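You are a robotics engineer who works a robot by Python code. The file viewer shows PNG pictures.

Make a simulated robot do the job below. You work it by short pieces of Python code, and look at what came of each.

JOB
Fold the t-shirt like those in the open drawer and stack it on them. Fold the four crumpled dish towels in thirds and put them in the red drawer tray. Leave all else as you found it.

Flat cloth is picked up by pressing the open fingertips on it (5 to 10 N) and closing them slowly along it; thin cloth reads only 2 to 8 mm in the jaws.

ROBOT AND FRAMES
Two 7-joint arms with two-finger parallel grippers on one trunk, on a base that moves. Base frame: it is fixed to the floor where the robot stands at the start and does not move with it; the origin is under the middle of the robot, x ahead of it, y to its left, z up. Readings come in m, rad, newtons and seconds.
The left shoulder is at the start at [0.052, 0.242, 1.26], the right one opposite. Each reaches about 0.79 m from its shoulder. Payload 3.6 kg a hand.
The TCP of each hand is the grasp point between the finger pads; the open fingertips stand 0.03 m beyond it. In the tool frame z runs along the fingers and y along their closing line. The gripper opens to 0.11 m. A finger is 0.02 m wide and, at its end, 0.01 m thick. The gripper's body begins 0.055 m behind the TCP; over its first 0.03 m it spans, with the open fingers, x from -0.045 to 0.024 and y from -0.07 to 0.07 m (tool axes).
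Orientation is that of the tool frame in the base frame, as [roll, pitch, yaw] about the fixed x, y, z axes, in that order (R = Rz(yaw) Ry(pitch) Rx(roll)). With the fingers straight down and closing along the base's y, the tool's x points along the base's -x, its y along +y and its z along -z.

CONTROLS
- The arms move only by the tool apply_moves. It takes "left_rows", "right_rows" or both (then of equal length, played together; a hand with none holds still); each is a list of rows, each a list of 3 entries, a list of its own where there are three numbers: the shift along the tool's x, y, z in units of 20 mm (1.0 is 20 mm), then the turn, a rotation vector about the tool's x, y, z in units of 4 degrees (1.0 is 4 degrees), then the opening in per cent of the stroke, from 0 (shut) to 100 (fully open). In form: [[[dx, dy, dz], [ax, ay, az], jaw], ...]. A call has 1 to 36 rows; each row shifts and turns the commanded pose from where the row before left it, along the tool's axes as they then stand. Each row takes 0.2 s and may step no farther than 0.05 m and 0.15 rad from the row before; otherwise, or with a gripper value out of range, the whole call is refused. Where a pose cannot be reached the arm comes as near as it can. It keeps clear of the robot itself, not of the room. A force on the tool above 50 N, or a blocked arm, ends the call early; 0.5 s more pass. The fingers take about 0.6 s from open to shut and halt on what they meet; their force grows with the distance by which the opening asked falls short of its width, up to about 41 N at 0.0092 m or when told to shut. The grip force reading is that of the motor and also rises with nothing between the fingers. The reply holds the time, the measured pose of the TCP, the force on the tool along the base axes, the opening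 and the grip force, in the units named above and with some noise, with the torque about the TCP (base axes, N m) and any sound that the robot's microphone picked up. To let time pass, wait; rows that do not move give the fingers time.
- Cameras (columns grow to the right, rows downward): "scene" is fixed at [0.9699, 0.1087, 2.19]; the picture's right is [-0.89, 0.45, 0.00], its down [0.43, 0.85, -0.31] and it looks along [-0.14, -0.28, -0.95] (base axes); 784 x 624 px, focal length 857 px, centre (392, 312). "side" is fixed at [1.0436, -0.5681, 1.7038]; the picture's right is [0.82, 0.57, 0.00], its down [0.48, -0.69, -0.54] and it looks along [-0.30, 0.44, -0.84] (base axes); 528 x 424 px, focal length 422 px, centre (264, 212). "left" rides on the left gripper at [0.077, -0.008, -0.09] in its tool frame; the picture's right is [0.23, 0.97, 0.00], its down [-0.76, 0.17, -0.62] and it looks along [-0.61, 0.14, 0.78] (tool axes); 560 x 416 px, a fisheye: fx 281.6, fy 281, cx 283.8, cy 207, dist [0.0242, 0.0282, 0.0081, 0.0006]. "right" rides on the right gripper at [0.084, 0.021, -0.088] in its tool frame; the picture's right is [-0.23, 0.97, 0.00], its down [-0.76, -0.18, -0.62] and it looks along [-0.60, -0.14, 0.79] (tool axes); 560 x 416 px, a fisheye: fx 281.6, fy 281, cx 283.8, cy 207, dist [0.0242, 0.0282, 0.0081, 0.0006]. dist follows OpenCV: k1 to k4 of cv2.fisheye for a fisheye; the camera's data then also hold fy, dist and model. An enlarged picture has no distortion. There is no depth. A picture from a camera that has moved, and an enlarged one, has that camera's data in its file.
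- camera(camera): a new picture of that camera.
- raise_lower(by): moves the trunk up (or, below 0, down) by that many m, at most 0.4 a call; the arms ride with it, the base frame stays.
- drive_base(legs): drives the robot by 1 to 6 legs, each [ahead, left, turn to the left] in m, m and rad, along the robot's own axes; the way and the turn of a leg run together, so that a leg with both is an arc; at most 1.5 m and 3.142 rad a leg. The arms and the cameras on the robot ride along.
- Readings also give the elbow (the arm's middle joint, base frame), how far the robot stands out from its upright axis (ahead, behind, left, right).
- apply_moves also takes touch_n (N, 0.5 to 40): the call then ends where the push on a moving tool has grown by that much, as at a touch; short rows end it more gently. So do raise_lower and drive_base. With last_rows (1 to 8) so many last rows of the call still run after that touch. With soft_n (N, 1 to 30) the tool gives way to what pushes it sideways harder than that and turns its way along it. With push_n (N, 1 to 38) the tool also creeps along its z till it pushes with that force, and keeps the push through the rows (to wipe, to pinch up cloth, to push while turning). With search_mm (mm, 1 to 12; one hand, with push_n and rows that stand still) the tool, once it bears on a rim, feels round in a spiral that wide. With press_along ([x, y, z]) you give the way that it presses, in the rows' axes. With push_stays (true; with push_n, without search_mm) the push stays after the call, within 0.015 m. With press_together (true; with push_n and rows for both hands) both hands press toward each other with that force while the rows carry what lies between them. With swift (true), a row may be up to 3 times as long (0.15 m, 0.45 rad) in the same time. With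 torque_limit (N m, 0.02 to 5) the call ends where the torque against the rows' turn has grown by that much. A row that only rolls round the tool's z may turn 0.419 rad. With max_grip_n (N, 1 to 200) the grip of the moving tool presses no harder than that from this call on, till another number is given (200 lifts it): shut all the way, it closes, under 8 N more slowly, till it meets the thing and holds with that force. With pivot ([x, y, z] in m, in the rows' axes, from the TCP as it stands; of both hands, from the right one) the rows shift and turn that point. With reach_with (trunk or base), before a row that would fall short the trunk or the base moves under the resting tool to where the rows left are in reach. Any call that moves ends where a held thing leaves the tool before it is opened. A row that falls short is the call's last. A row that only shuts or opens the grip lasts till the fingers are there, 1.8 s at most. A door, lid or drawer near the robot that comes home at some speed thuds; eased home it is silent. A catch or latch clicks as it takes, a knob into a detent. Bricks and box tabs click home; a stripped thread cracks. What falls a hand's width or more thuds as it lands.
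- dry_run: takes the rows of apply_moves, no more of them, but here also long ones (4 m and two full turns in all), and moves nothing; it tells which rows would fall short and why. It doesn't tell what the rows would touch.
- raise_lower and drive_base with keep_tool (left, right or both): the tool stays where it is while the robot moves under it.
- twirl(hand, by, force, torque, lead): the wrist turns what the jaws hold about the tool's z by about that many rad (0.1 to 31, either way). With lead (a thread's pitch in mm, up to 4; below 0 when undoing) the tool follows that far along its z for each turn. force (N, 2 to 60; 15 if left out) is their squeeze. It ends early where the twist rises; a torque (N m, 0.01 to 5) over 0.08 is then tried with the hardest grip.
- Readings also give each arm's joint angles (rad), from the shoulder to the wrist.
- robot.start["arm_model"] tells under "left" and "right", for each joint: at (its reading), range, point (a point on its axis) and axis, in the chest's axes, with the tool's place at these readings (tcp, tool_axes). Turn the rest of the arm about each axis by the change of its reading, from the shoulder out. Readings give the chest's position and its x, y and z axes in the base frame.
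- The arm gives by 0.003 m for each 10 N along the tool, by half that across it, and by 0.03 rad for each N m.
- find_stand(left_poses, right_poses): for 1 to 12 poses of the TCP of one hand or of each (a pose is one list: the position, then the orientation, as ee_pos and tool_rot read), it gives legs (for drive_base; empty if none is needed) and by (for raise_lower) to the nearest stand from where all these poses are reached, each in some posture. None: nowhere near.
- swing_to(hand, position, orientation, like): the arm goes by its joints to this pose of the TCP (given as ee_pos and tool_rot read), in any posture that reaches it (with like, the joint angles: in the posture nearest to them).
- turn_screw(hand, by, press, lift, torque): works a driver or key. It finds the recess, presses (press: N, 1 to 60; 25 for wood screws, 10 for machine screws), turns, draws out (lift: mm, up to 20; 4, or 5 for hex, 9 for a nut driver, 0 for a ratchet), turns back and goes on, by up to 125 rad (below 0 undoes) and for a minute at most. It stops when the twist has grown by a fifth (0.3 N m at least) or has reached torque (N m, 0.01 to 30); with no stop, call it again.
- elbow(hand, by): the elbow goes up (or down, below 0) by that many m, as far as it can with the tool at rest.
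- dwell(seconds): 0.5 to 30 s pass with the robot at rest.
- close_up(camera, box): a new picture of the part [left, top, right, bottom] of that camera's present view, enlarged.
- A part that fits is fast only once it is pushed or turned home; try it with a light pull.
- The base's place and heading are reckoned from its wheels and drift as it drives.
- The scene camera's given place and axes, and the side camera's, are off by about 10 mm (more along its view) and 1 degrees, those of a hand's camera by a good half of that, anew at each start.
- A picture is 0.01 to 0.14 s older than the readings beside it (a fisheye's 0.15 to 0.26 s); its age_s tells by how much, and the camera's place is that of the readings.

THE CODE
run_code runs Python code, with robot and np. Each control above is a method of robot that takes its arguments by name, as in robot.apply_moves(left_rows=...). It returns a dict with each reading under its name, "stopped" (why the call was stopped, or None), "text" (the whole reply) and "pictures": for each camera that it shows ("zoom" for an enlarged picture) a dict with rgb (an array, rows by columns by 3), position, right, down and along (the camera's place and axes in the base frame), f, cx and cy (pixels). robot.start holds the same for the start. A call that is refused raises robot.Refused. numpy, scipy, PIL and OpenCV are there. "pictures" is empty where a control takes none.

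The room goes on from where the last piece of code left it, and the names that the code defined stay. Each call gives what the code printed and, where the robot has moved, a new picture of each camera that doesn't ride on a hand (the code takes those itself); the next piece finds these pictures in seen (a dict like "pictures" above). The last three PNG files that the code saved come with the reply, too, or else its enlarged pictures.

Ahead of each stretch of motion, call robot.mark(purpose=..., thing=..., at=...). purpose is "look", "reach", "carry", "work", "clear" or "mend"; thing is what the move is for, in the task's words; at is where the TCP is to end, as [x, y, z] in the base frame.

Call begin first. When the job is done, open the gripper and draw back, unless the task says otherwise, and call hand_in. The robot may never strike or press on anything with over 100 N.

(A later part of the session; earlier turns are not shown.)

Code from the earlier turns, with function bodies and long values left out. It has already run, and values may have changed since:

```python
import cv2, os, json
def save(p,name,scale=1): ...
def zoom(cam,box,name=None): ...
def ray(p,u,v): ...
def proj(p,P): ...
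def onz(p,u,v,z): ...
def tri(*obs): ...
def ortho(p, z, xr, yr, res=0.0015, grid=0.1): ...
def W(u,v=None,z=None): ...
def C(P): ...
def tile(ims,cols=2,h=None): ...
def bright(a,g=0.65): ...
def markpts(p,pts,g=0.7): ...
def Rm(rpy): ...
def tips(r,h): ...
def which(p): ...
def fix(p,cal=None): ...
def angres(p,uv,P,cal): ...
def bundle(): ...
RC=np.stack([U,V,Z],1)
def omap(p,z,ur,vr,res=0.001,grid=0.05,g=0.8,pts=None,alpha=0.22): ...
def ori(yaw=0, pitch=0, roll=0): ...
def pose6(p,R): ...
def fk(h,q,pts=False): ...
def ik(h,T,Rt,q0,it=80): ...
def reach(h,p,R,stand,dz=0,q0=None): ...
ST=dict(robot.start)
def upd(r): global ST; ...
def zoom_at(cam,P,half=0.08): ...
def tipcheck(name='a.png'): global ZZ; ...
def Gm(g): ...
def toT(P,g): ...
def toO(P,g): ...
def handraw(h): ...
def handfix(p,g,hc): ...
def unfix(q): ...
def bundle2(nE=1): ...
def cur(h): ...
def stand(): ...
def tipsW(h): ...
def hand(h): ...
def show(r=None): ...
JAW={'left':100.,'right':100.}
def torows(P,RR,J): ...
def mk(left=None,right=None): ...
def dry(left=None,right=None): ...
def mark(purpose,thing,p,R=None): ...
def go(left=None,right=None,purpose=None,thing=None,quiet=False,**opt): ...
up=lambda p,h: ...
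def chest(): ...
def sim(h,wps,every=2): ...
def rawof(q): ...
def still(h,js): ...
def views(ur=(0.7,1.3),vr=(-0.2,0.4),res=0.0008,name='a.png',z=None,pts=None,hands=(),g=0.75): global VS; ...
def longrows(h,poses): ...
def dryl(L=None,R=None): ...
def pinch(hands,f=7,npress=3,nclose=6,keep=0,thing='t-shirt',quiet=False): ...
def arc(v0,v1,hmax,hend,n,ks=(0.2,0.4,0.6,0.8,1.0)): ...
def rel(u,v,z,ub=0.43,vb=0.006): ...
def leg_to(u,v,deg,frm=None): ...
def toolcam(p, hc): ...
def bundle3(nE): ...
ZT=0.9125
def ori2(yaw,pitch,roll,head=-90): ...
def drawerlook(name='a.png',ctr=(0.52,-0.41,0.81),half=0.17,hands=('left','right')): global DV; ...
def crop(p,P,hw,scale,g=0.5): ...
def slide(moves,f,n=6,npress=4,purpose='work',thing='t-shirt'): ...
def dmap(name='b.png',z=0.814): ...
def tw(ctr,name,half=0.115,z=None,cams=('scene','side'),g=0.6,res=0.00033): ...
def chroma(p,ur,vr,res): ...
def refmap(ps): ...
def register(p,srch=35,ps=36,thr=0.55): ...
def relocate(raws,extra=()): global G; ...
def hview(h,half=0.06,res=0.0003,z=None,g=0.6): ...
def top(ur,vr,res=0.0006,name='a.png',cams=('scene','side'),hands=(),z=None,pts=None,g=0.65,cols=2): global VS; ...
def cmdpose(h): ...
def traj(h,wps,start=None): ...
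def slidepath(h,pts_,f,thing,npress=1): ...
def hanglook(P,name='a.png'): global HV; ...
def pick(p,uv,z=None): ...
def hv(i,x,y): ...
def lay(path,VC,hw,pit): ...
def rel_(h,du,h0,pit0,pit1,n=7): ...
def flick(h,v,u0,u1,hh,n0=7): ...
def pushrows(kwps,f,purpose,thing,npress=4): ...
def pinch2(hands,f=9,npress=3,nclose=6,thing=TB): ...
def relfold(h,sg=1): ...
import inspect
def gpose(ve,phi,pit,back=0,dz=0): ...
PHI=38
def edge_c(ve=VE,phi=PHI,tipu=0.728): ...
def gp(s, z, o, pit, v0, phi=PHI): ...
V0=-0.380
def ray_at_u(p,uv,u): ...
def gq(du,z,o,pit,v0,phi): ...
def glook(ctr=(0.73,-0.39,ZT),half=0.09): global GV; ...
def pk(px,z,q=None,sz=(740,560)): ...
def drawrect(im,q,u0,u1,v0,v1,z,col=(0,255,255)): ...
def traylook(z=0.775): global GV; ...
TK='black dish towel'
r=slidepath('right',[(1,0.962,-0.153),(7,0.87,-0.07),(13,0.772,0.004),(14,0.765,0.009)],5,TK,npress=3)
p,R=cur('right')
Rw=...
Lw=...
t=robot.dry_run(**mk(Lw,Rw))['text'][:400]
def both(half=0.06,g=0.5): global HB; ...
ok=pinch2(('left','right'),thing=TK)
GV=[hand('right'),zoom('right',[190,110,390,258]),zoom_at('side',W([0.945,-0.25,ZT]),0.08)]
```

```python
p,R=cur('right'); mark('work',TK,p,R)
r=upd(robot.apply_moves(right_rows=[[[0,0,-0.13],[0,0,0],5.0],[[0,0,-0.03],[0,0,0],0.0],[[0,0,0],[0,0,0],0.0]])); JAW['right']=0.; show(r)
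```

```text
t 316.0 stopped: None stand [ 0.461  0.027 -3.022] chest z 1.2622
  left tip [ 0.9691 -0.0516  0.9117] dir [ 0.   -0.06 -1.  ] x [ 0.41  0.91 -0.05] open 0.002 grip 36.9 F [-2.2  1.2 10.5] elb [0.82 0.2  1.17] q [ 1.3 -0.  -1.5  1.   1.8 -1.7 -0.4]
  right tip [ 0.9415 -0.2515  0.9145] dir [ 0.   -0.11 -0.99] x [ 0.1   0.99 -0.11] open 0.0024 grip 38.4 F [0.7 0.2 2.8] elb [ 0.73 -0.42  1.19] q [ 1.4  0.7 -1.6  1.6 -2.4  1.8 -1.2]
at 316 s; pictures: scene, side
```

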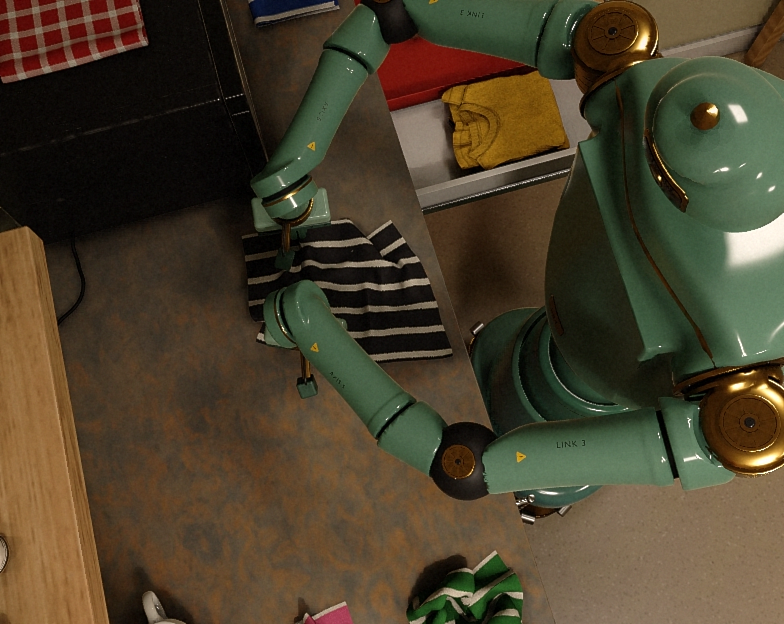

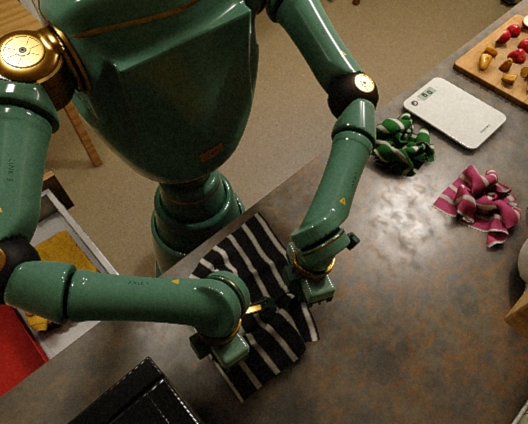

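```python
VC=-0.06; hw=0.105
Lw=[(3,[0.965,-0.035,ZT+0.05],ori(-108,2,-2),0),(8,[0.955,0.015,ZT+0.17],ori(-96,8,0),0),(13,[0.962,VC+hw,ZT+0.262],ori(-90,14),0)]
Rw=[(3,[0.943,-0.237,ZT+0.05],ori(-95,2,-5),0),(8,[0.947,-0.192,ZT+0.17],ori(-92,8,-2),0),(13,[0.962,VC-hw,ZT+0.262],ori(-90,14),0)]
t=robot.dry_run(**mk(Lw,Rw))['text'][:400]; print(t)
if 'every row' in t:
    go(Lw,Rw,'work',TK); hanglook([0.96,VC,ZT+0.13])
```

```text
every row is in reach
t 319.1 stopped: None stand [ 0.461  0.027 -3.022] chest z 1.2625
  left tip [0.962  0.045  1.1738] dir [ 0.24 -0.   -0.97] x [ 0.  1. -0.] open 0.002 grip 36.9 F [-0.5 -0.3  0.4] elb [0.82 0.32 1.34] q [ 1.9  0.3 -1.5  1.6  2.3 -2.   0.4]
  right tip [ 0.9638 -0.1655  1.1741] dir [ 0.24 -0.   -0.97] x [ 0.01  1.   -0.  ] open 0.0024 grip 38.0 F [-0.1  0.3 -0.2] elb [ 0.75 -0.4   1.32] q [ 1.8  0.6 -1.4  1.7 -2.3  2.1 -1.2]
at 320 s; pictures: scene, side, a.png
```

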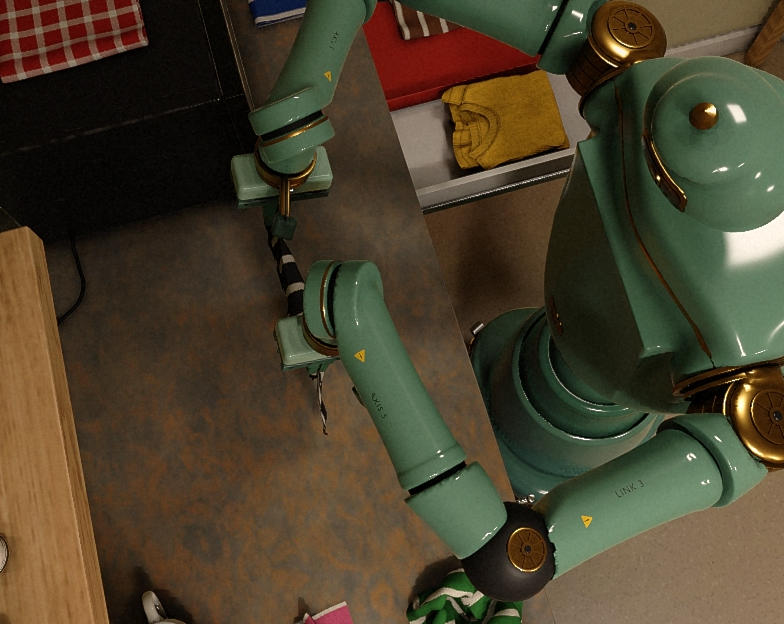

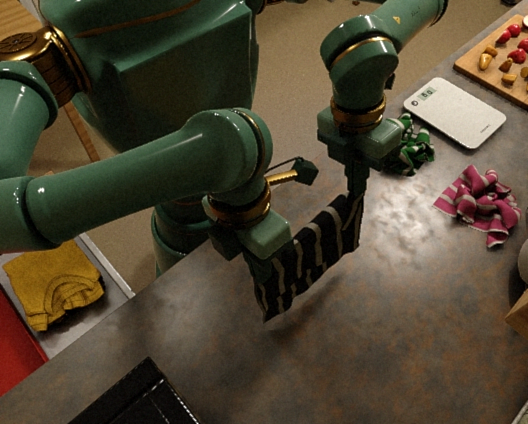

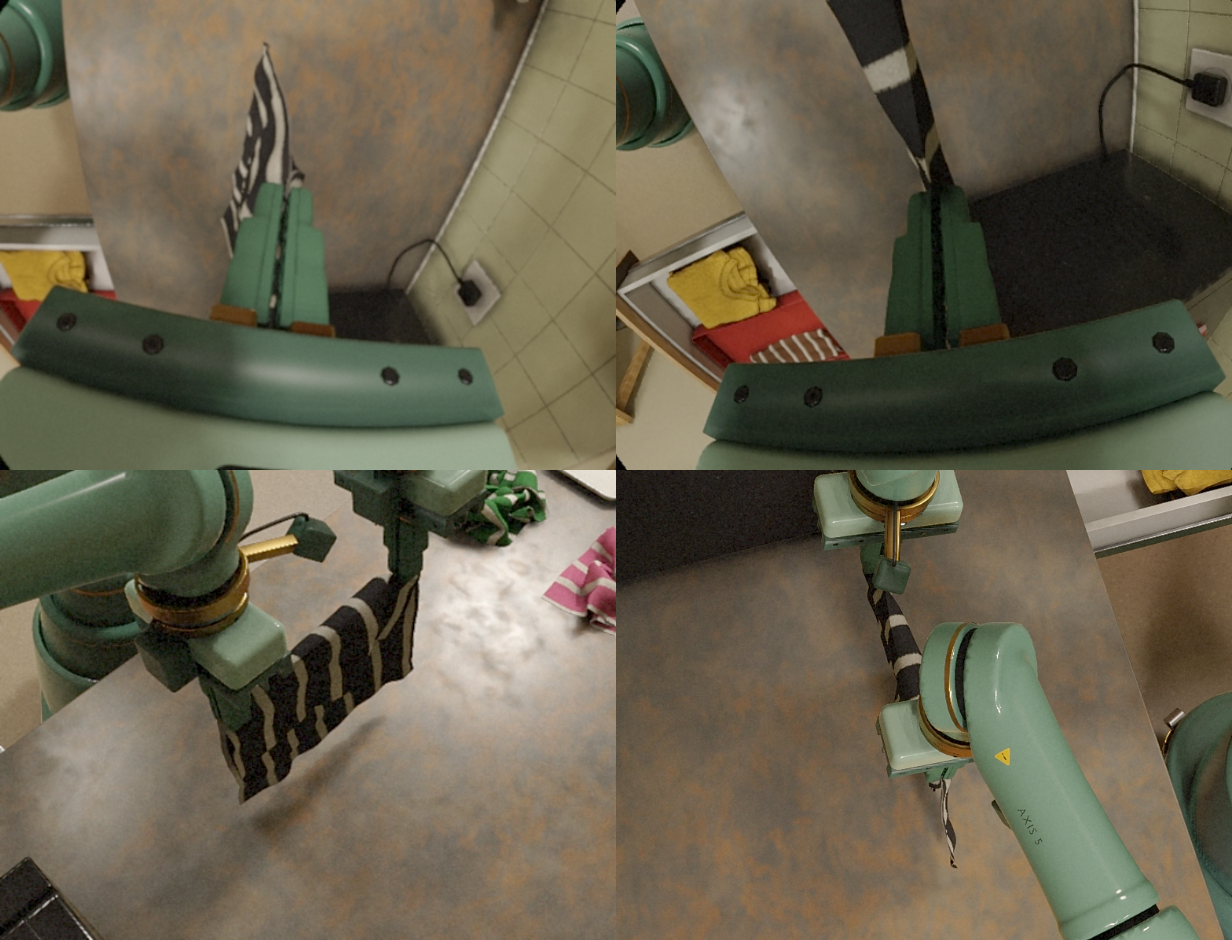

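```python
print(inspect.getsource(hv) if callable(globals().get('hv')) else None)
def vmap(p,u,vr,zr,res=0.0005,g=0.45):
    vs=np.arange(vr[1],vr[0],-res); zs=np.arange(zr[1],zr[0],-res)
    V,Zz=np.meshgrid(vs,zs); P=np.c_[np.full(V.size,u),V.ravel(),Zz.ravel()]
    Pw=P@RC.T if np.allclose(W(P[5]),RC@P[5]) else np.array([W(x) for x in P])
    q=proj(p,Pw).astype(np.float32).reshape(*V.shape,2)
    im=cv2.remap(bright(p,g),q[...,0],q[...,1],cv2.INTER_LINEAR); o=im.copy()
    for v in np.arange(np.ceil(vr[0]/0.05)*0.05,vr[1],0.05):
        x=int((vr[1]-v)/res); cv2.line(o,(x,0),(x,len(zs)),(0,255,255),1); cv2.putText(im,'%.2f'%v,(x+2,12),0,0.4,(255,255,255),1)
    for z in np.arange(zr[1],zr[0],-0.02):
        y=int((zr[1]-z)/res); cv2.line(o,(0,y),(len(vs),y),(0,255,255),1); cv2.putText(im,'%.2f'%(zr[1]-z),(2,y+12),0,0.4,(255,255,255),1)
    return cv2.addWeighted(im,0.85,o,0.15,0)
def hangmap(VC):
    p,_=cur('left'); q=zoom_at('side',W([p[0],VC,p[2]-0.1]),0.2)
    save(tile([vmap(q,p[0]+0.006,(VC-0.17,VC+0.17),(p[2]-0.27,p[2])),cv2.resize(bright(q,0.45),(680,540))]),'a.png'); return q
q=hangmap(VC)
X,e=tri((HV[0],266*560/616,44*416/470),(HV[3],(953-616)*784/616,(866-470)*624/470)); print(C(X),e,cur('left')[0][2]-C(X)[2])
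```

```text
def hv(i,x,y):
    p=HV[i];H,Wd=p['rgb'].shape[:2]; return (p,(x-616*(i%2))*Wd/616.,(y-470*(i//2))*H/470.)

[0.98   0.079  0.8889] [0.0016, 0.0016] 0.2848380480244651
at 321 s; pictures: a.png
```

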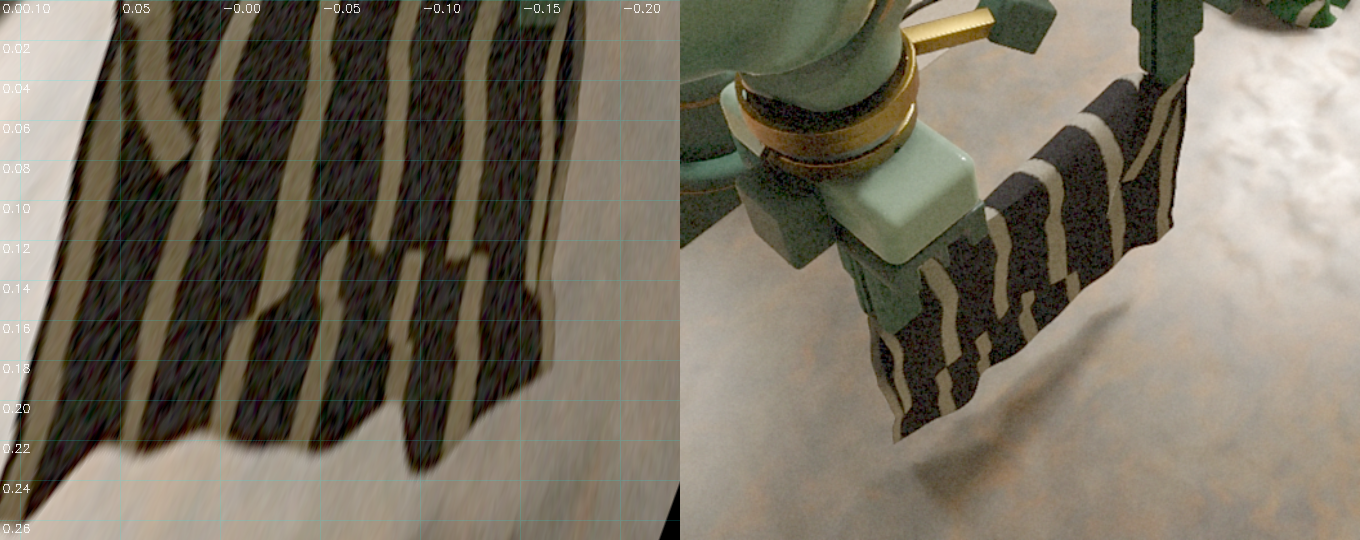

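```python
GV=[zoom_at('side',W([0.965,0.0,1.10]),0.085),zoom('left',[190,20,330,124+80]),zoom_at('scene',W([0.97,0.04,1.05]),0.1),zoom_at('side',W([0.965,-0.12,1.08]),0.1)]
save(tile([cv2.resize(bright(q,0.4),(740,560)) for q in GV]),'a.png')
```

```text
at 321 s; pictures: a.png
```

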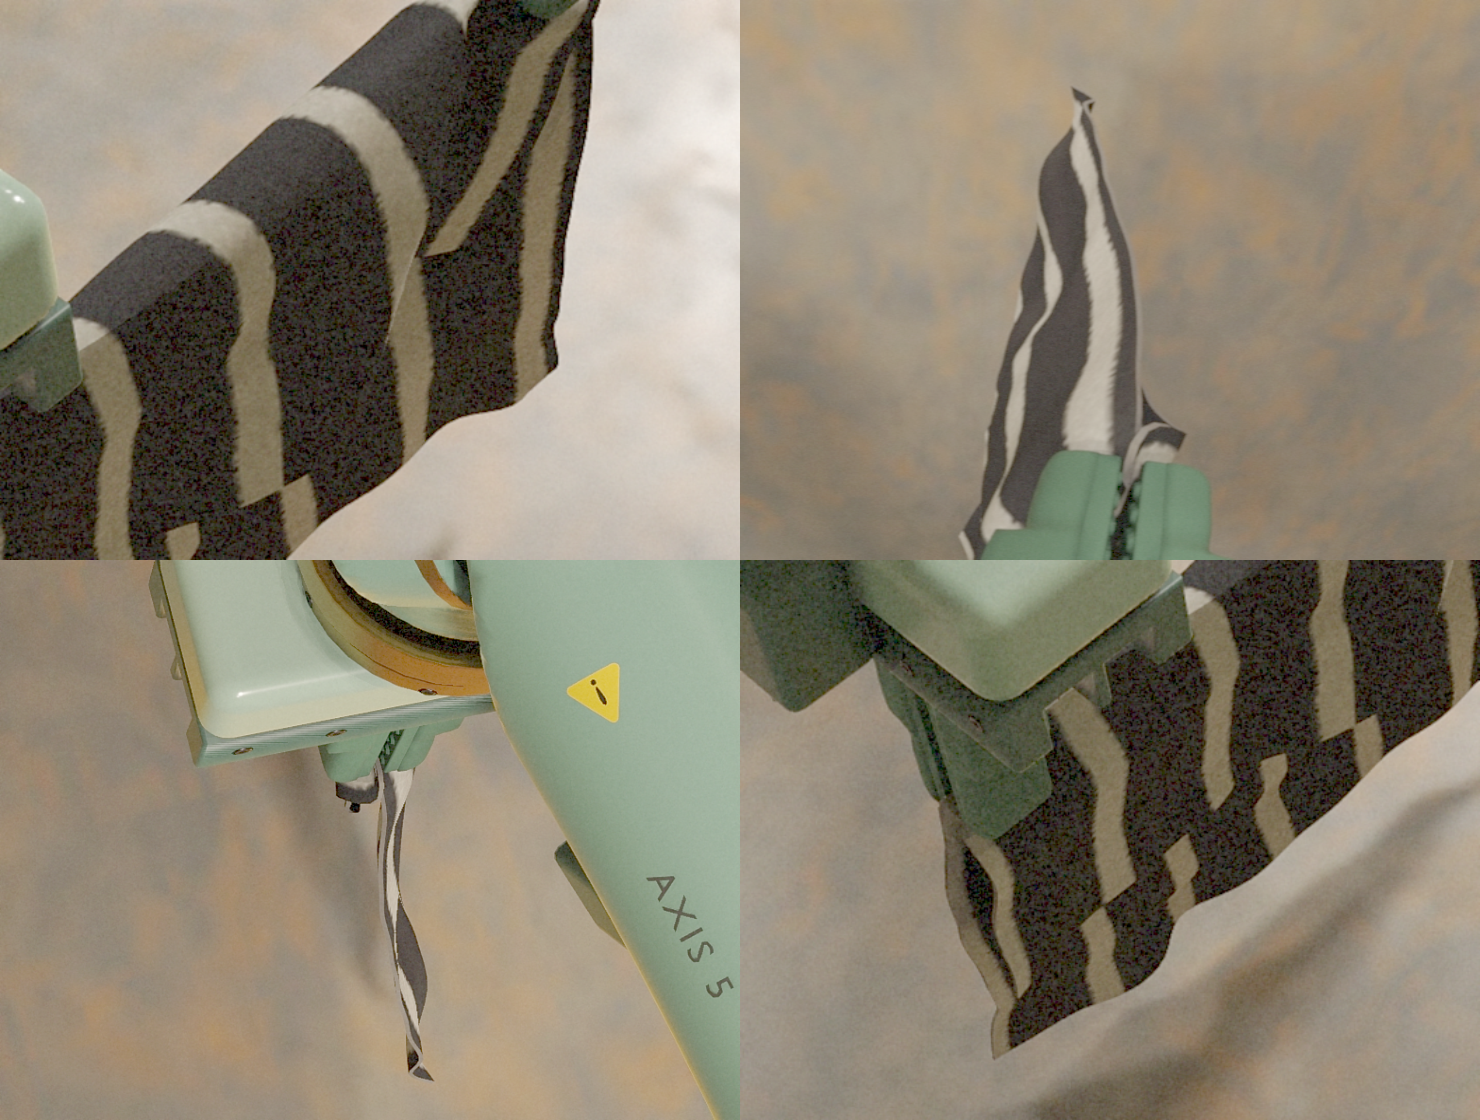

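```python
h_=ZT+0.262
def sh(s,roll): 
    return [(2,[0.962,VC+s*0.109,h_],ori(-90,14,roll),0),(3,[0.935,VC+s*0.109,h_+0.01],None,0),(4,[0.975,VC+s*0.109,h_-0.006],None,0),(5,[0.935,VC+s*0.109,h_+0.01],None,0),(6,[0.975,VC+s*0.109,h_-0.006],None,0),(7,[0.962,VC+s*0.109,h_],None,0),(9,[0.962,VC+s*0.109,h_],None,0)]
Lw=sh(1,8); Rw=sh(-1,0)
t=robot.dry_run(**mk(Lw,Rw))['text'][:400]; print(t)
if 'every row' in t:
    go(Lw,Rw,'work',TK)
    GV=[zoom_at('side',W([0.965,-0.05,1.08]),0.16),zoom('left',[190,20,370,154+60])]
    save(tile([cv2.resize(bright(q,0.4),(740,560)) for q in GV]),'a.png')
```

```text
every row is in reach
t 323.2 stopped: None stand [ 0.462  0.027 -3.022] chest z 1.2618
  left tip [0.9643 0.0488 1.1736] dir [ 0.24  0.14 -0.96] x [-0.01  0.99  0.14] open 0.002 grip 36.8 F [-0.4 -2.8  0.6] elb [0.82 0.29 1.36] q [ 2.   0.2 -1.6  1.5  2.3 -2.1  0.5]
  right tip [ 0.9638 -0.169   1.173 ] dir [ 0.24  0.01 -0.97] x [-0.  1.  0.] open 0.0024 grip 38.6 F [ 0.4  2.7 -0.6] elb [ 0.74 -0.4   1.32] q [ 1.9  0.7 -1.4  1.7 -2.3  2.1 -1.2]
at 324 s; pictures: scene, side, a.png
```

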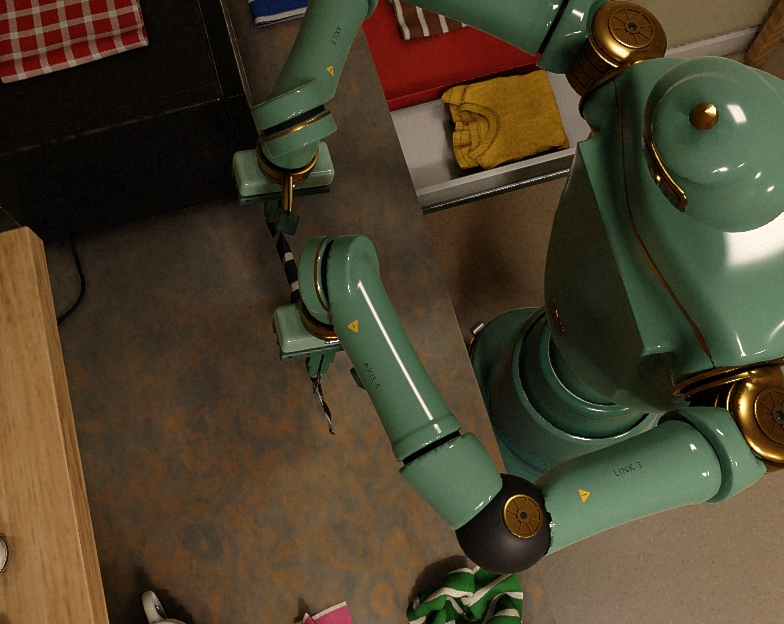

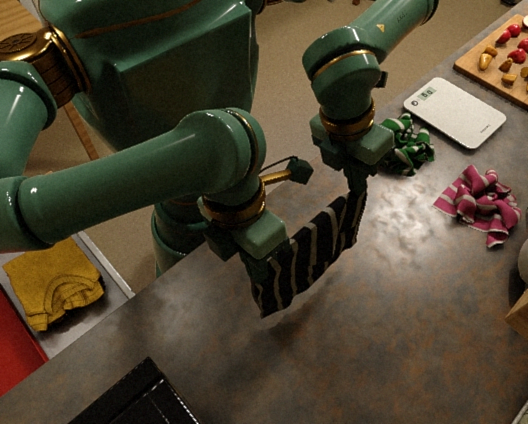

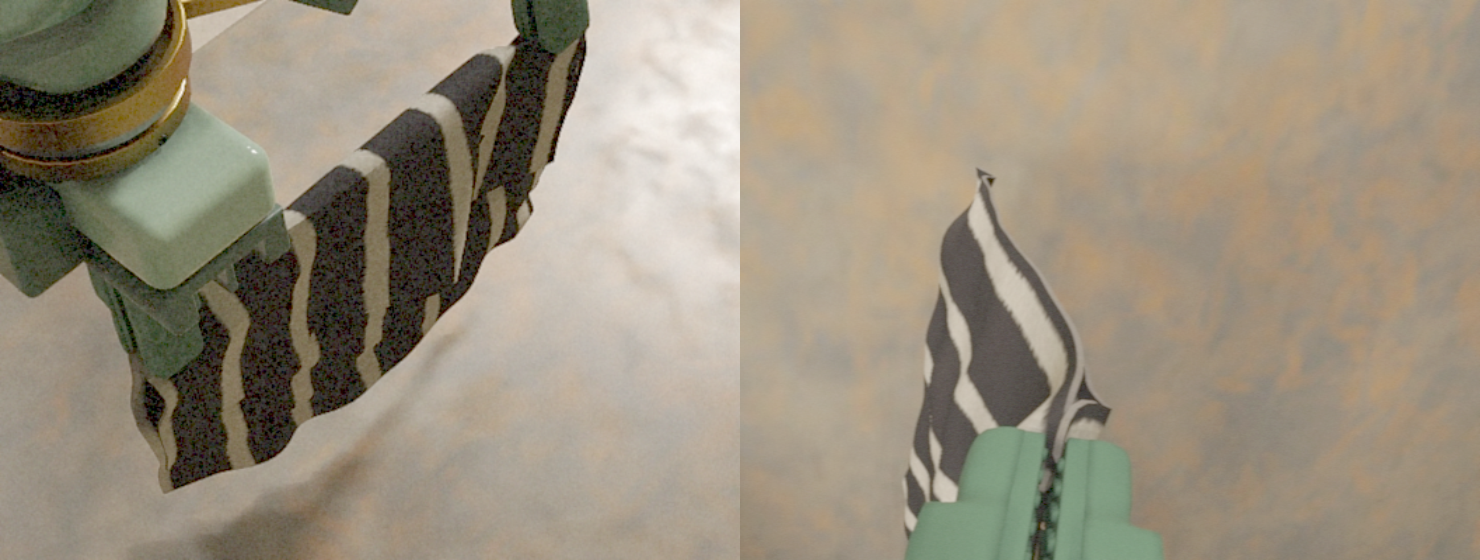

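```python
def lay2(path,VC,hw,pit,rolls=(0,0)):
    return [[(t,[u,VC+s*hw,ZT+h],ori(-90,p,ro),0) for (t,u,h),p in zip(path,pit)] for s,ro in zip((1,-1),rolls)]
PATH1=[(2,0.965,0.238),(4,0.94,0.214),(6,0.905,0.196),(9,0.86,0.162),(12,0.82,0.122)]; PIT1=[14,12,10,6,2]
hw=0.1075
Lw,Rw=lay2(PATH1,VC,hw,PIT1,(6,0))
t=robot.dry_run(**mk(Lw,Rw))['text'][:400]; print(t)
if 'every row' in t:
    go(Lw,Rw,'work',TK); top((0.76,1.04),(VC-0.18,VC+0.18),0.0005,g=0.45)
```

```text
every row is in reach
t 328.3 stopped: None stand [ 0.461  0.027 -3.022] chest z 1.2626
  left tip [0.8181 0.047  1.0354] dir [ 0.04  0.1  -0.99] x [-0.01  0.99  0.1 ] open 0.002 grip 36.8 F [-0.4 -0.7  0.7] elb [0.83 0.31 1.29] q [ 1.8  0.3 -1.7  2.   2.2 -1.9  0.8]
  right tip [ 0.8178 -0.1677  1.0354] dir [ 0.04 -0.   -1.  ] x [ 0.  1. -0.] open 0.0024 grip 37.8 F [ 0.2  1.  -0.1] elb [ 0.71 -0.44  1.24] q [ 1.5  0.8 -1.5  2.2 -2.3  2.  -0.9]
at 329 s; pictures: scene, side, a.png
```

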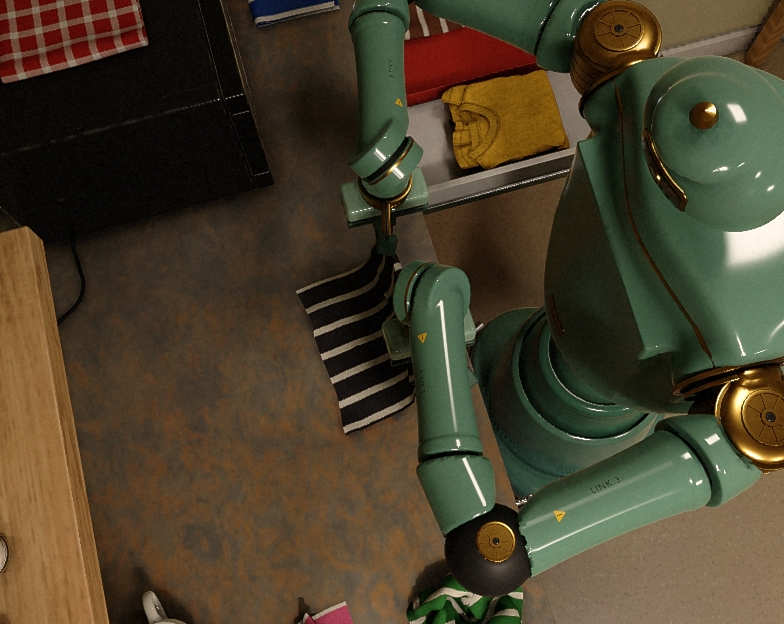

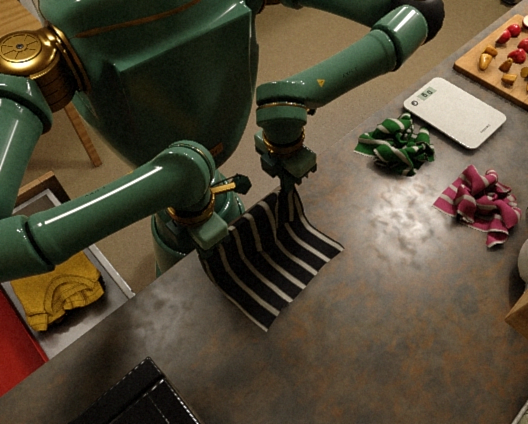

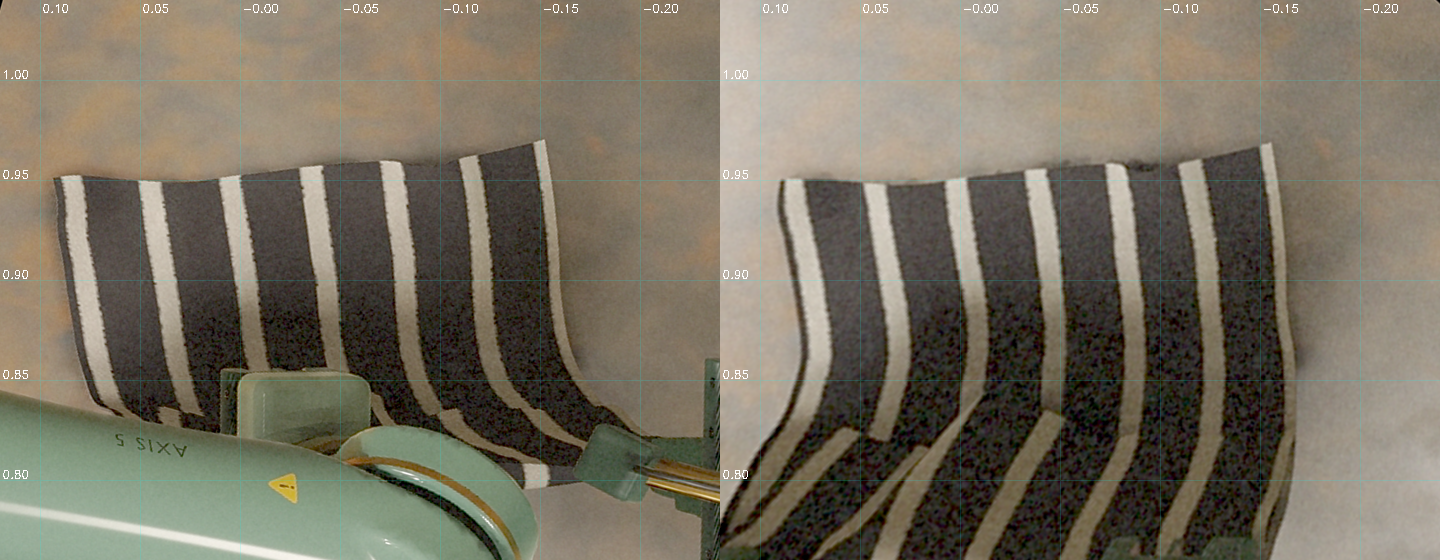

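```python
PATH2=[(2,0.826,0.104),(4,0.843,0.092),(6,0.865,0.08),(9,0.902,0.048),(12,0.929,0.016)]; PIT2=[0,-3,-8,-16,-25]
def fold2(endL,endR,yaw=0,rolls=(0,0)):
    out=[]
    for h,e,ro in(('left',endL,rolls[0]),('right',endR,rolls[1])):
        p,_=cur(h); w=[]
        for (t,u,hh),pi,k in zip(PATH2,PIT2,(0.3,0.5,0.65,0.87,1.0)):
            w.append((t,[u+(e[0]-0.929)*k,p[1]+(e[1]-p[1])*k,ZT+hh],ori(-90+yaw*k,pi,ro*(1-k)),0))
        out.append(w)
    return out
Lw,Rw=fold2((0.934,0.072),(0.949,-0.141),4,(6,0))
t=robot.dry_run(**mk(Lw,Rw))['text'][:400]; print(t)
if 'every row' in t:
    go(Lw,Rw,'work',TK); top((0.76,1.04),(VC-0.16,VC+0.2),0.0005,g=0.45)
```

```text
every row is in reach
t 331.5 stopped: None stand [ 0.461  0.027 -3.022] chest z 1.2627
  left tip [0.9329 0.0721 0.9286] dir [-0.43  0.   -0.9 ] x [-0.07  1.    0.03] open 0.002 grip 37.2 F [-0.5 -0.2  0.8] elb [0.83 0.27 1.19] q [ 1.4  0.2 -1.6  1.   2.4 -2.   0.1]
  right tip [ 0.9492 -0.1407  0.929 ] dir [-0.42  0.   -0.91] x [-0.06  1.    0.03] open 0.0024 grip 37.5 F [0.  0.3 0. ] elb [ 0.8  -0.28  1.2 ] q [ 1.5  0.2 -1.7  0.9 -2.   2.1 -1.7]
at 331 s; pictures: scene, side, a.png
```

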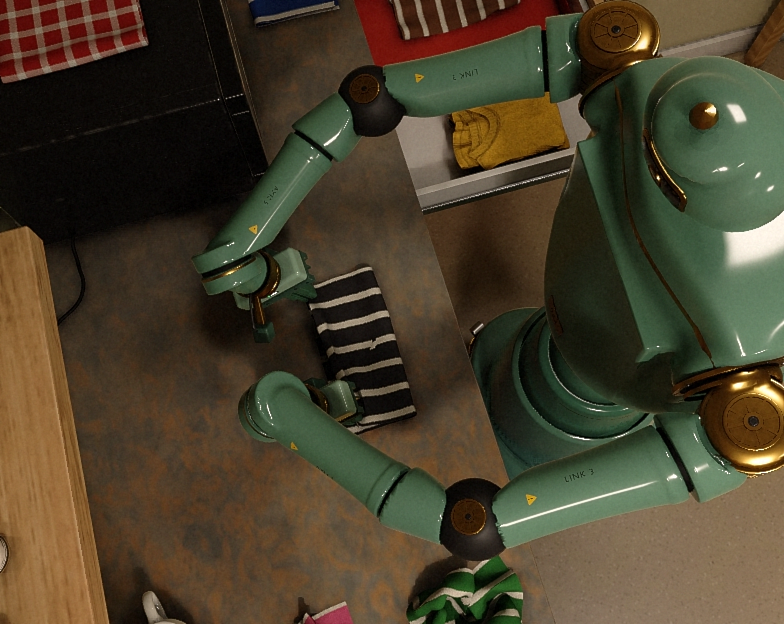

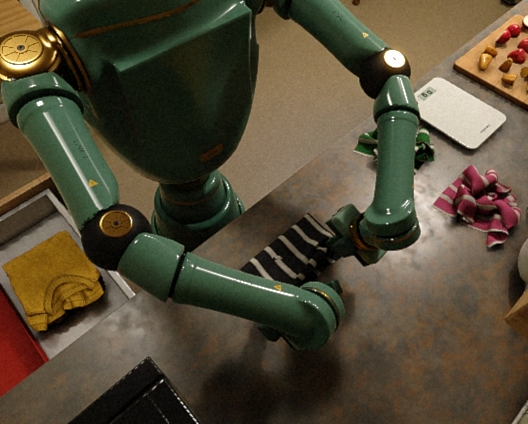

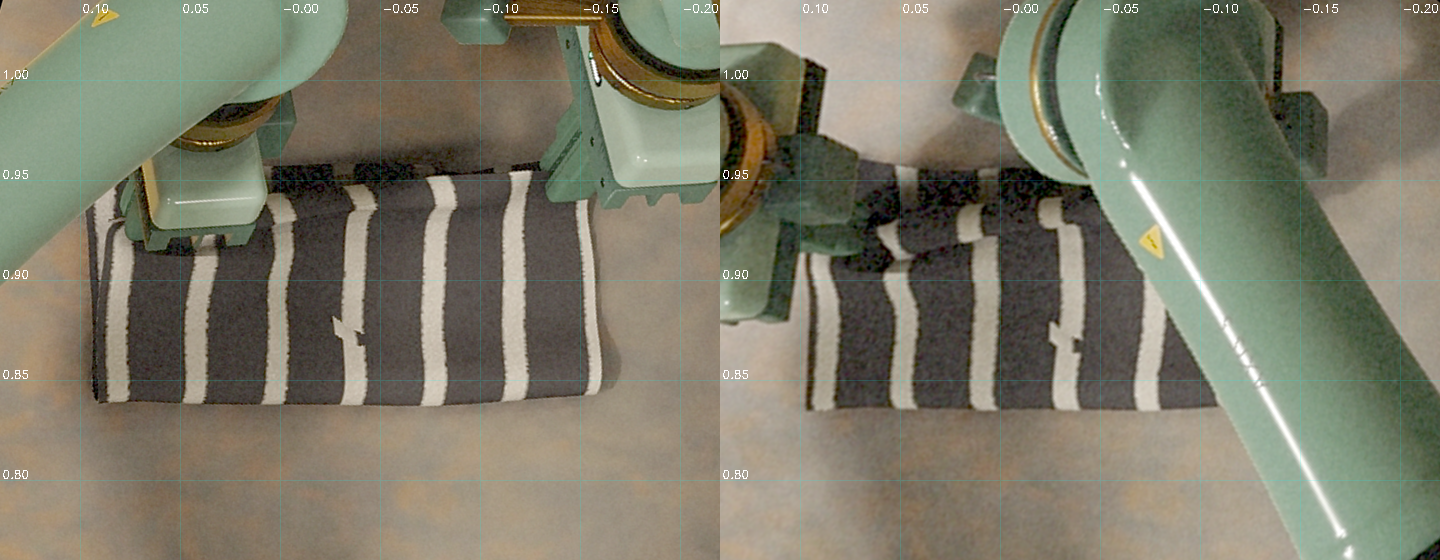

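```python
Lw=relfold('left')+[(20,[0.86,0.27,ZT+0.10],ori(-90),0.0)]
Rw=relfold('right')+[(20,[0.898,-0.033,ZT+0.03],ori(0,0),0.105)]
t=robot.dry_run(**mk(Lw,Rw))['text'][:400]; print(t)
if 'every row' in t:
    go(Lw,Rw,'clear',TK); top((0.78,1.02),(VC-0.16,VC+0.2),0.0005,g=0.45,hands=('right',))
```

```text
every row is in reach
t 336.5 stopped: None stand [ 0.461  0.027 -3.022] chest z 1.2617
  left tip [0.8616 0.27   1.0118] dir [-0.01 -0.   -1.  ] x [-0.  1. -0.] open 0.0 grip 31.5 F [-0.4  0.1  0.8] elb [0.71 0.52 1.25] q [ 1.6  1.1 -1.6  2.1  2.1 -1.9  0.1]
  right tip [ 0.897  -0.0324  0.9412] dir [ 0. -0. -1.] x [-1.  0. -0.] open 0.1052 grip 0.0 F [ 0.2 -0.4  0.1] elb [ 0.79 -0.3   1.22] q [ 1.5  0.3 -1.7  1.7 -2.2  1.6 -2.3]
at 337 s; pictures: scene, side, a.png
```

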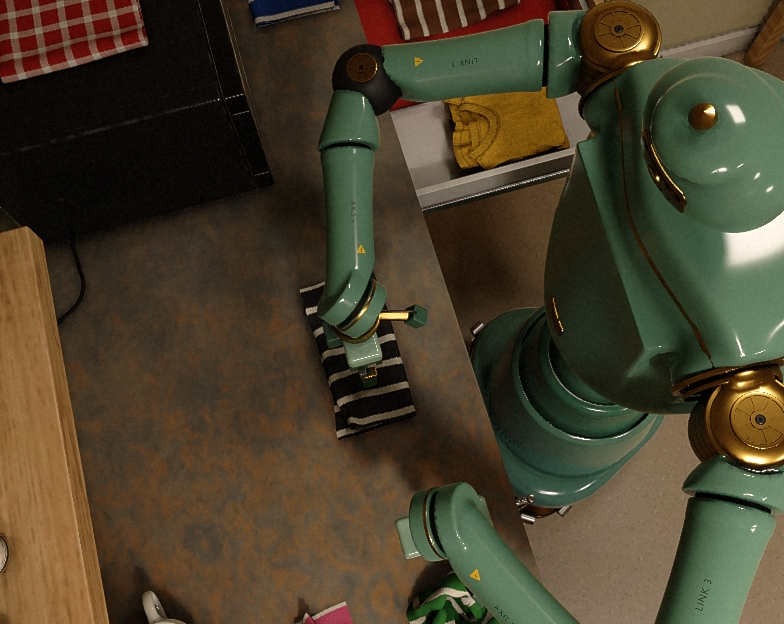

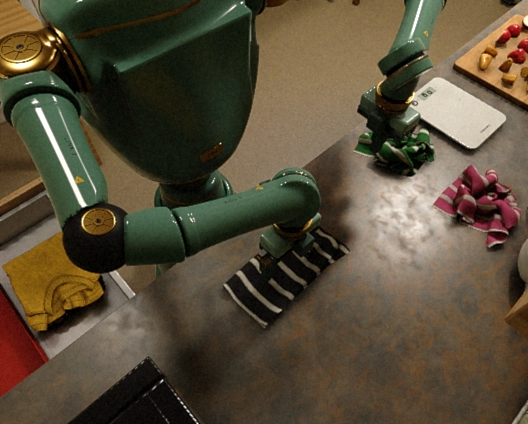

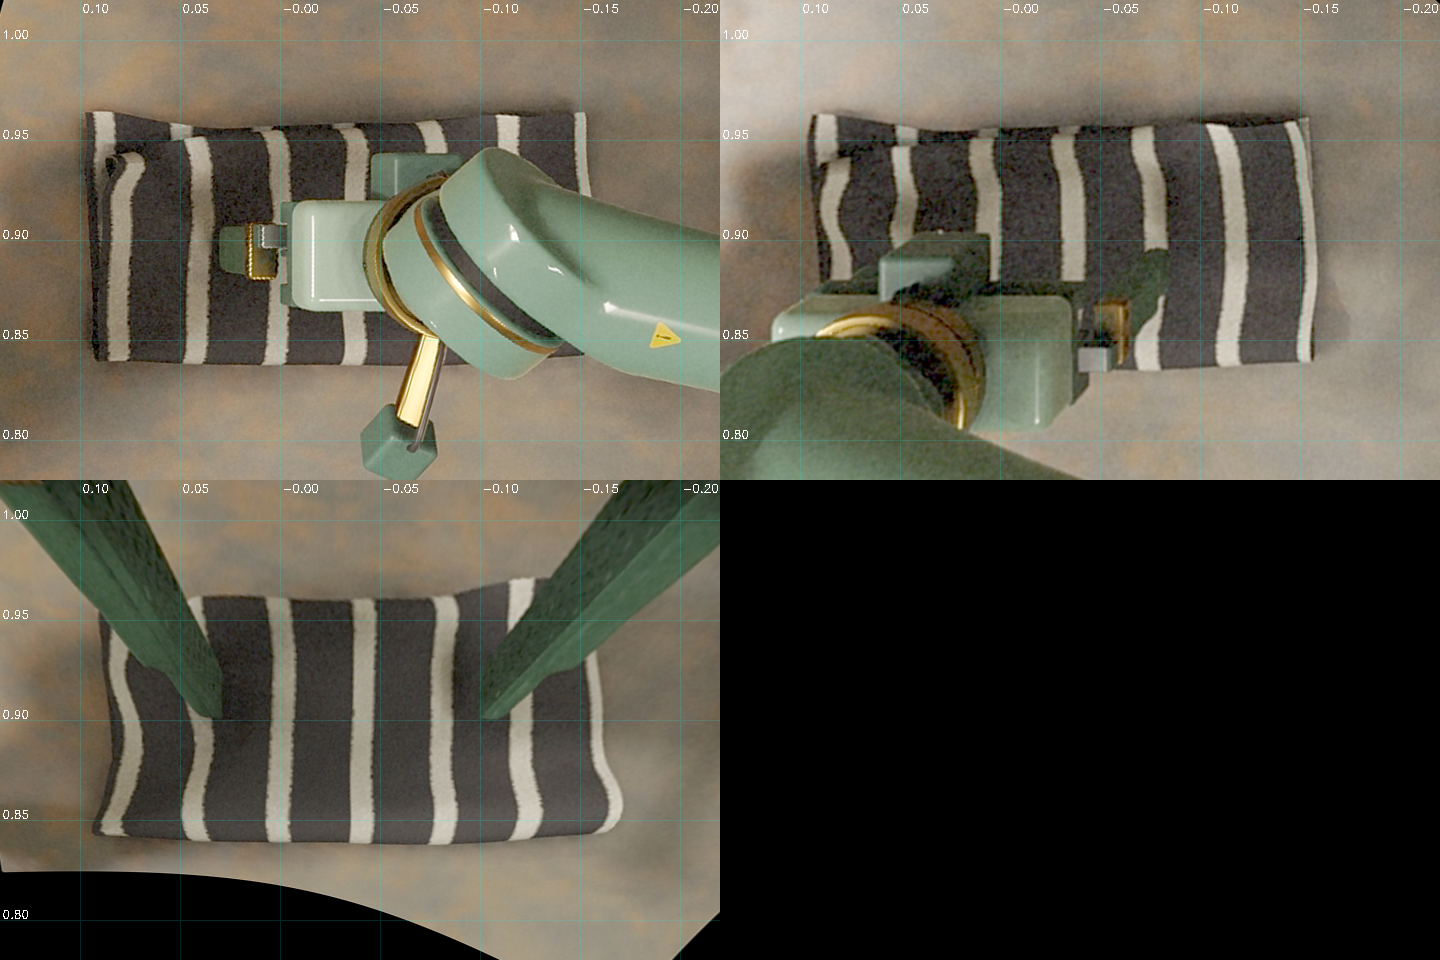

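```python
def to_edge(c0,rot,thing,n=14):
    c,a=edge_c()
    go(None,[(3,[c0[0],c0[1],ZT+0.006],ori(rot),0.105)],'reach',thing,quiet=True)
    p,R=cur('right'); z=p[2]
    wps=[(t,[p[0]+(c[0]-p[0])*k2,p[1]+(c[1]-p[1])*k,z],ori(rot+(PHI-90-rot)*k),None) for t,k,k2 in((1,0.025,0.025),(round(n*0.38),0.37,0.4),(round(n*0.7),0.75,0.8),(n-1,0.975,0.985),(n,1,1))]
    t=robot.dry_run(**mk(None,wps))['text'][:300]
    if 'every row' not in t: print(t); return
    return pushrows({'right':wps},6,'carry',thing,npress=3)
def pre_scoop(thing):
    p,R=cur('right')
    Rw=[(2,[p[0]-0.003,p[1]-0.002,ZT+0.025],None,None),(7,*gp(-0.07,0.028,0.10,25,V0)),(11,*gp(-0.075,-0.025,0.10,42,V0))]
    t=robot.dry_run(**mk(None,Rw))['text'][:300]
    if 'every row' not in t: print(t); return
    go(None,Rw,'reach',thing); glook((0.73,-0.39,ZT),0.12)
r=to_edge((0.899,-0.031),0.5,TK,13)
if r and not r['stopped']: pre_scoop(TK)
```

```text
t 341.9 stopped: None stand [ 0.461  0.027 -3.022] chest z 1.2618
  left tip [0.8611 0.2704 1.0119] dir [-0.01 -0.   -1.  ] x [-0.  1. -0.] open 0.0 grip 32.2 F [-0.4 -0.2  0.5] elb [0.71 0.52 1.25] q [ 1.6  1.1 -1.6  2.1  2.1 -1.9  0.1]
  right tip [ 0.8021 -0.3322  0.9147] dir [-0.  0. -1.] x [-0.62  0.78  0.  ] open 0.1052 grip 0.0 F [0.7 2.1 6.2] elb [ 0.59 -0.51  1.23] q [ 1.4  1.3 -1.8  2.1 -2.3  1.5 -1.8]
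t 344.8 stopped: None stand [ 0.461  0.027 -3.022] chest z 1.2612
  left tip [0.8613 0.27   1.0119] dir [-0.01 -0.   -1.  ] x [-0.  1. -0.] open 0.0 grip 32.0 F [-0.5 -0.   0.4] elb [0.71 0.52 1.25] q [ 1.6  1.1 -1.6  2.1  2.1 -1.9  0.1]
  right tip [ 0.7079 -0.404   0.9211] dir [ 0.53  0.41 -0.74] x [-0.61  0.79  0.  ] open 0.0996 grip 0.2 F [-0.2 -0.2  0.3] elb [ 0.34 -0.49  1.25] q [ 1.6  2.1 -2.2  2.1 -1.3  0.6 -2.9]
at 345 s; pictures: scene, side, a.png
```

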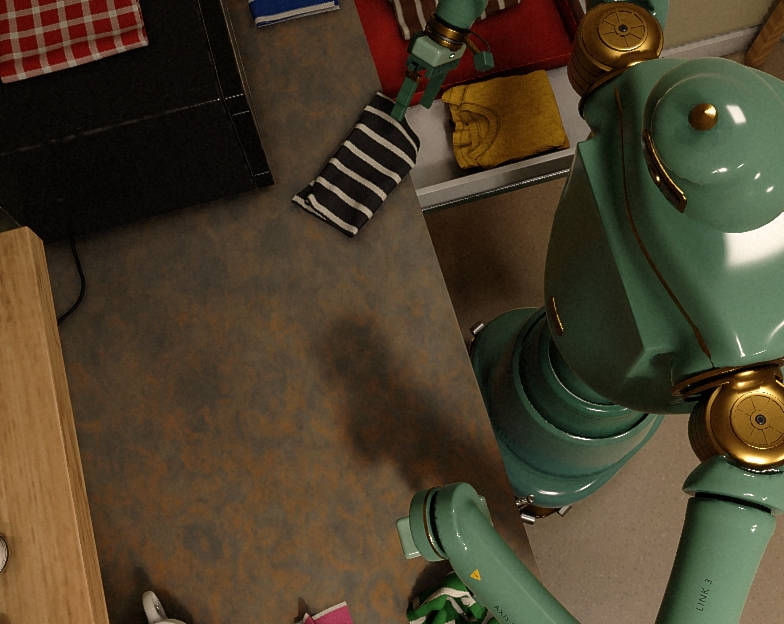

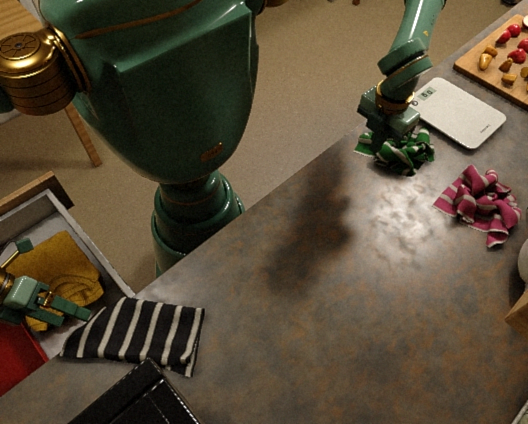

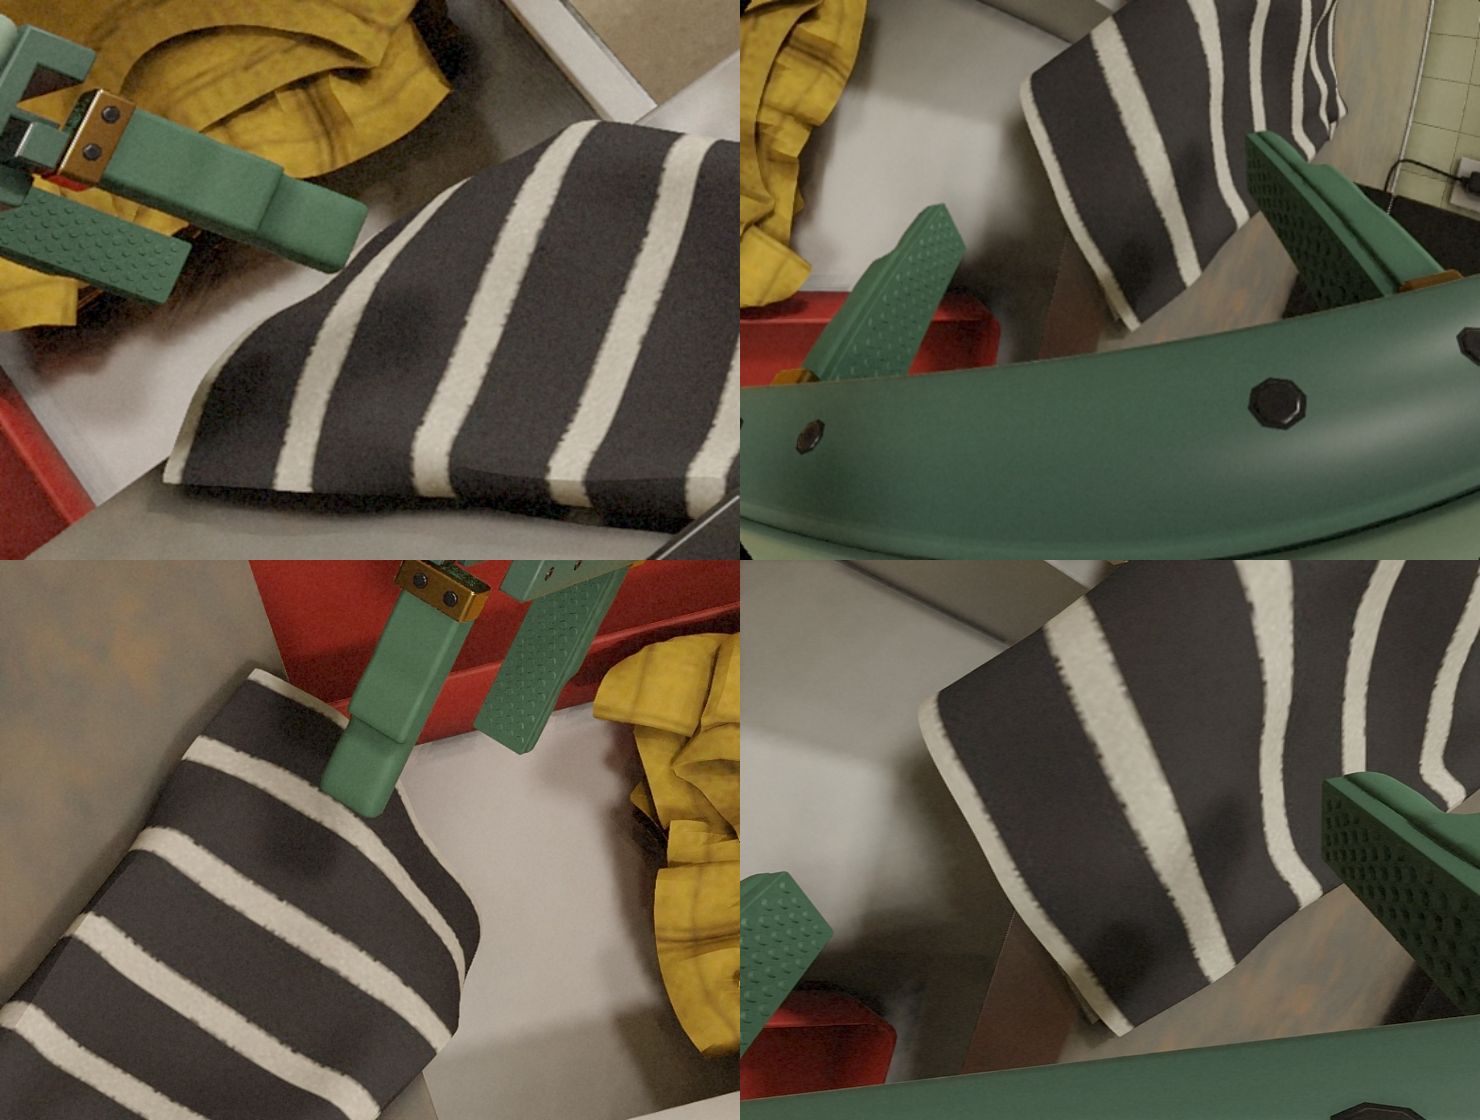

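```python
def scoop(thing,v0=-0.388,dz=0):
    ph,pit=25,52
    Rw2=[(3,*gq(-0.042,-0.058+dz,0.11,pit-5,v0,(ph+38)/2)),(6,*gq(-0.010,-0.061+dz,0.11,pit,v0,ph)),(9,*gq(-0.009,-0.042,0.11,pit,v0,ph)),(11,*gq(-0.016,-0.026,0.10,pit,v0,ph)),(13,*gq(-0.019,-0.008,0.085,pit,v0,ph)),(15,*gq(-0.012,0.007,0.068,pit,v0,ph)),(18,*gq(0.002,0.012,0.045,pit,v0,ph))]
    t=robot.dry_run(**mk(None,Rw2))['text'][:300]
    if 'every row' not in t: print(t); return
    r=go(None,Rw2,'reach',thing); glook(); return r
r=scoop(TK)
```

```text
t 348.8 stopped: None stand [ 0.461  0.027 -3.022] chest z 1.2622
  left tip [0.8614 0.2699 1.0119] dir [-0.01 -0.   -1.  ] x [ 0.  1. -0.] open 0.0 grip 31.9 F [-0.6 -0.   0.6] elb [0.71 0.52 1.25] q [ 1.6  1.1 -1.6  2.1  2.1 -1.9  0.1]
  right tip [ 0.7523 -0.3814  0.9419] dir [ 0.71  0.33 -0.62] x [-0.42  0.91 -0.  ] open 0.0448 grip 0.1 F [-0.1 -0.2  0.1] elb [ 0.37 -0.51  1.26] q [ 1.5  2.  -2.2  2.2 -1.   0.1 -2.7]
at 349 s; pictures: scene, side, a.png
```

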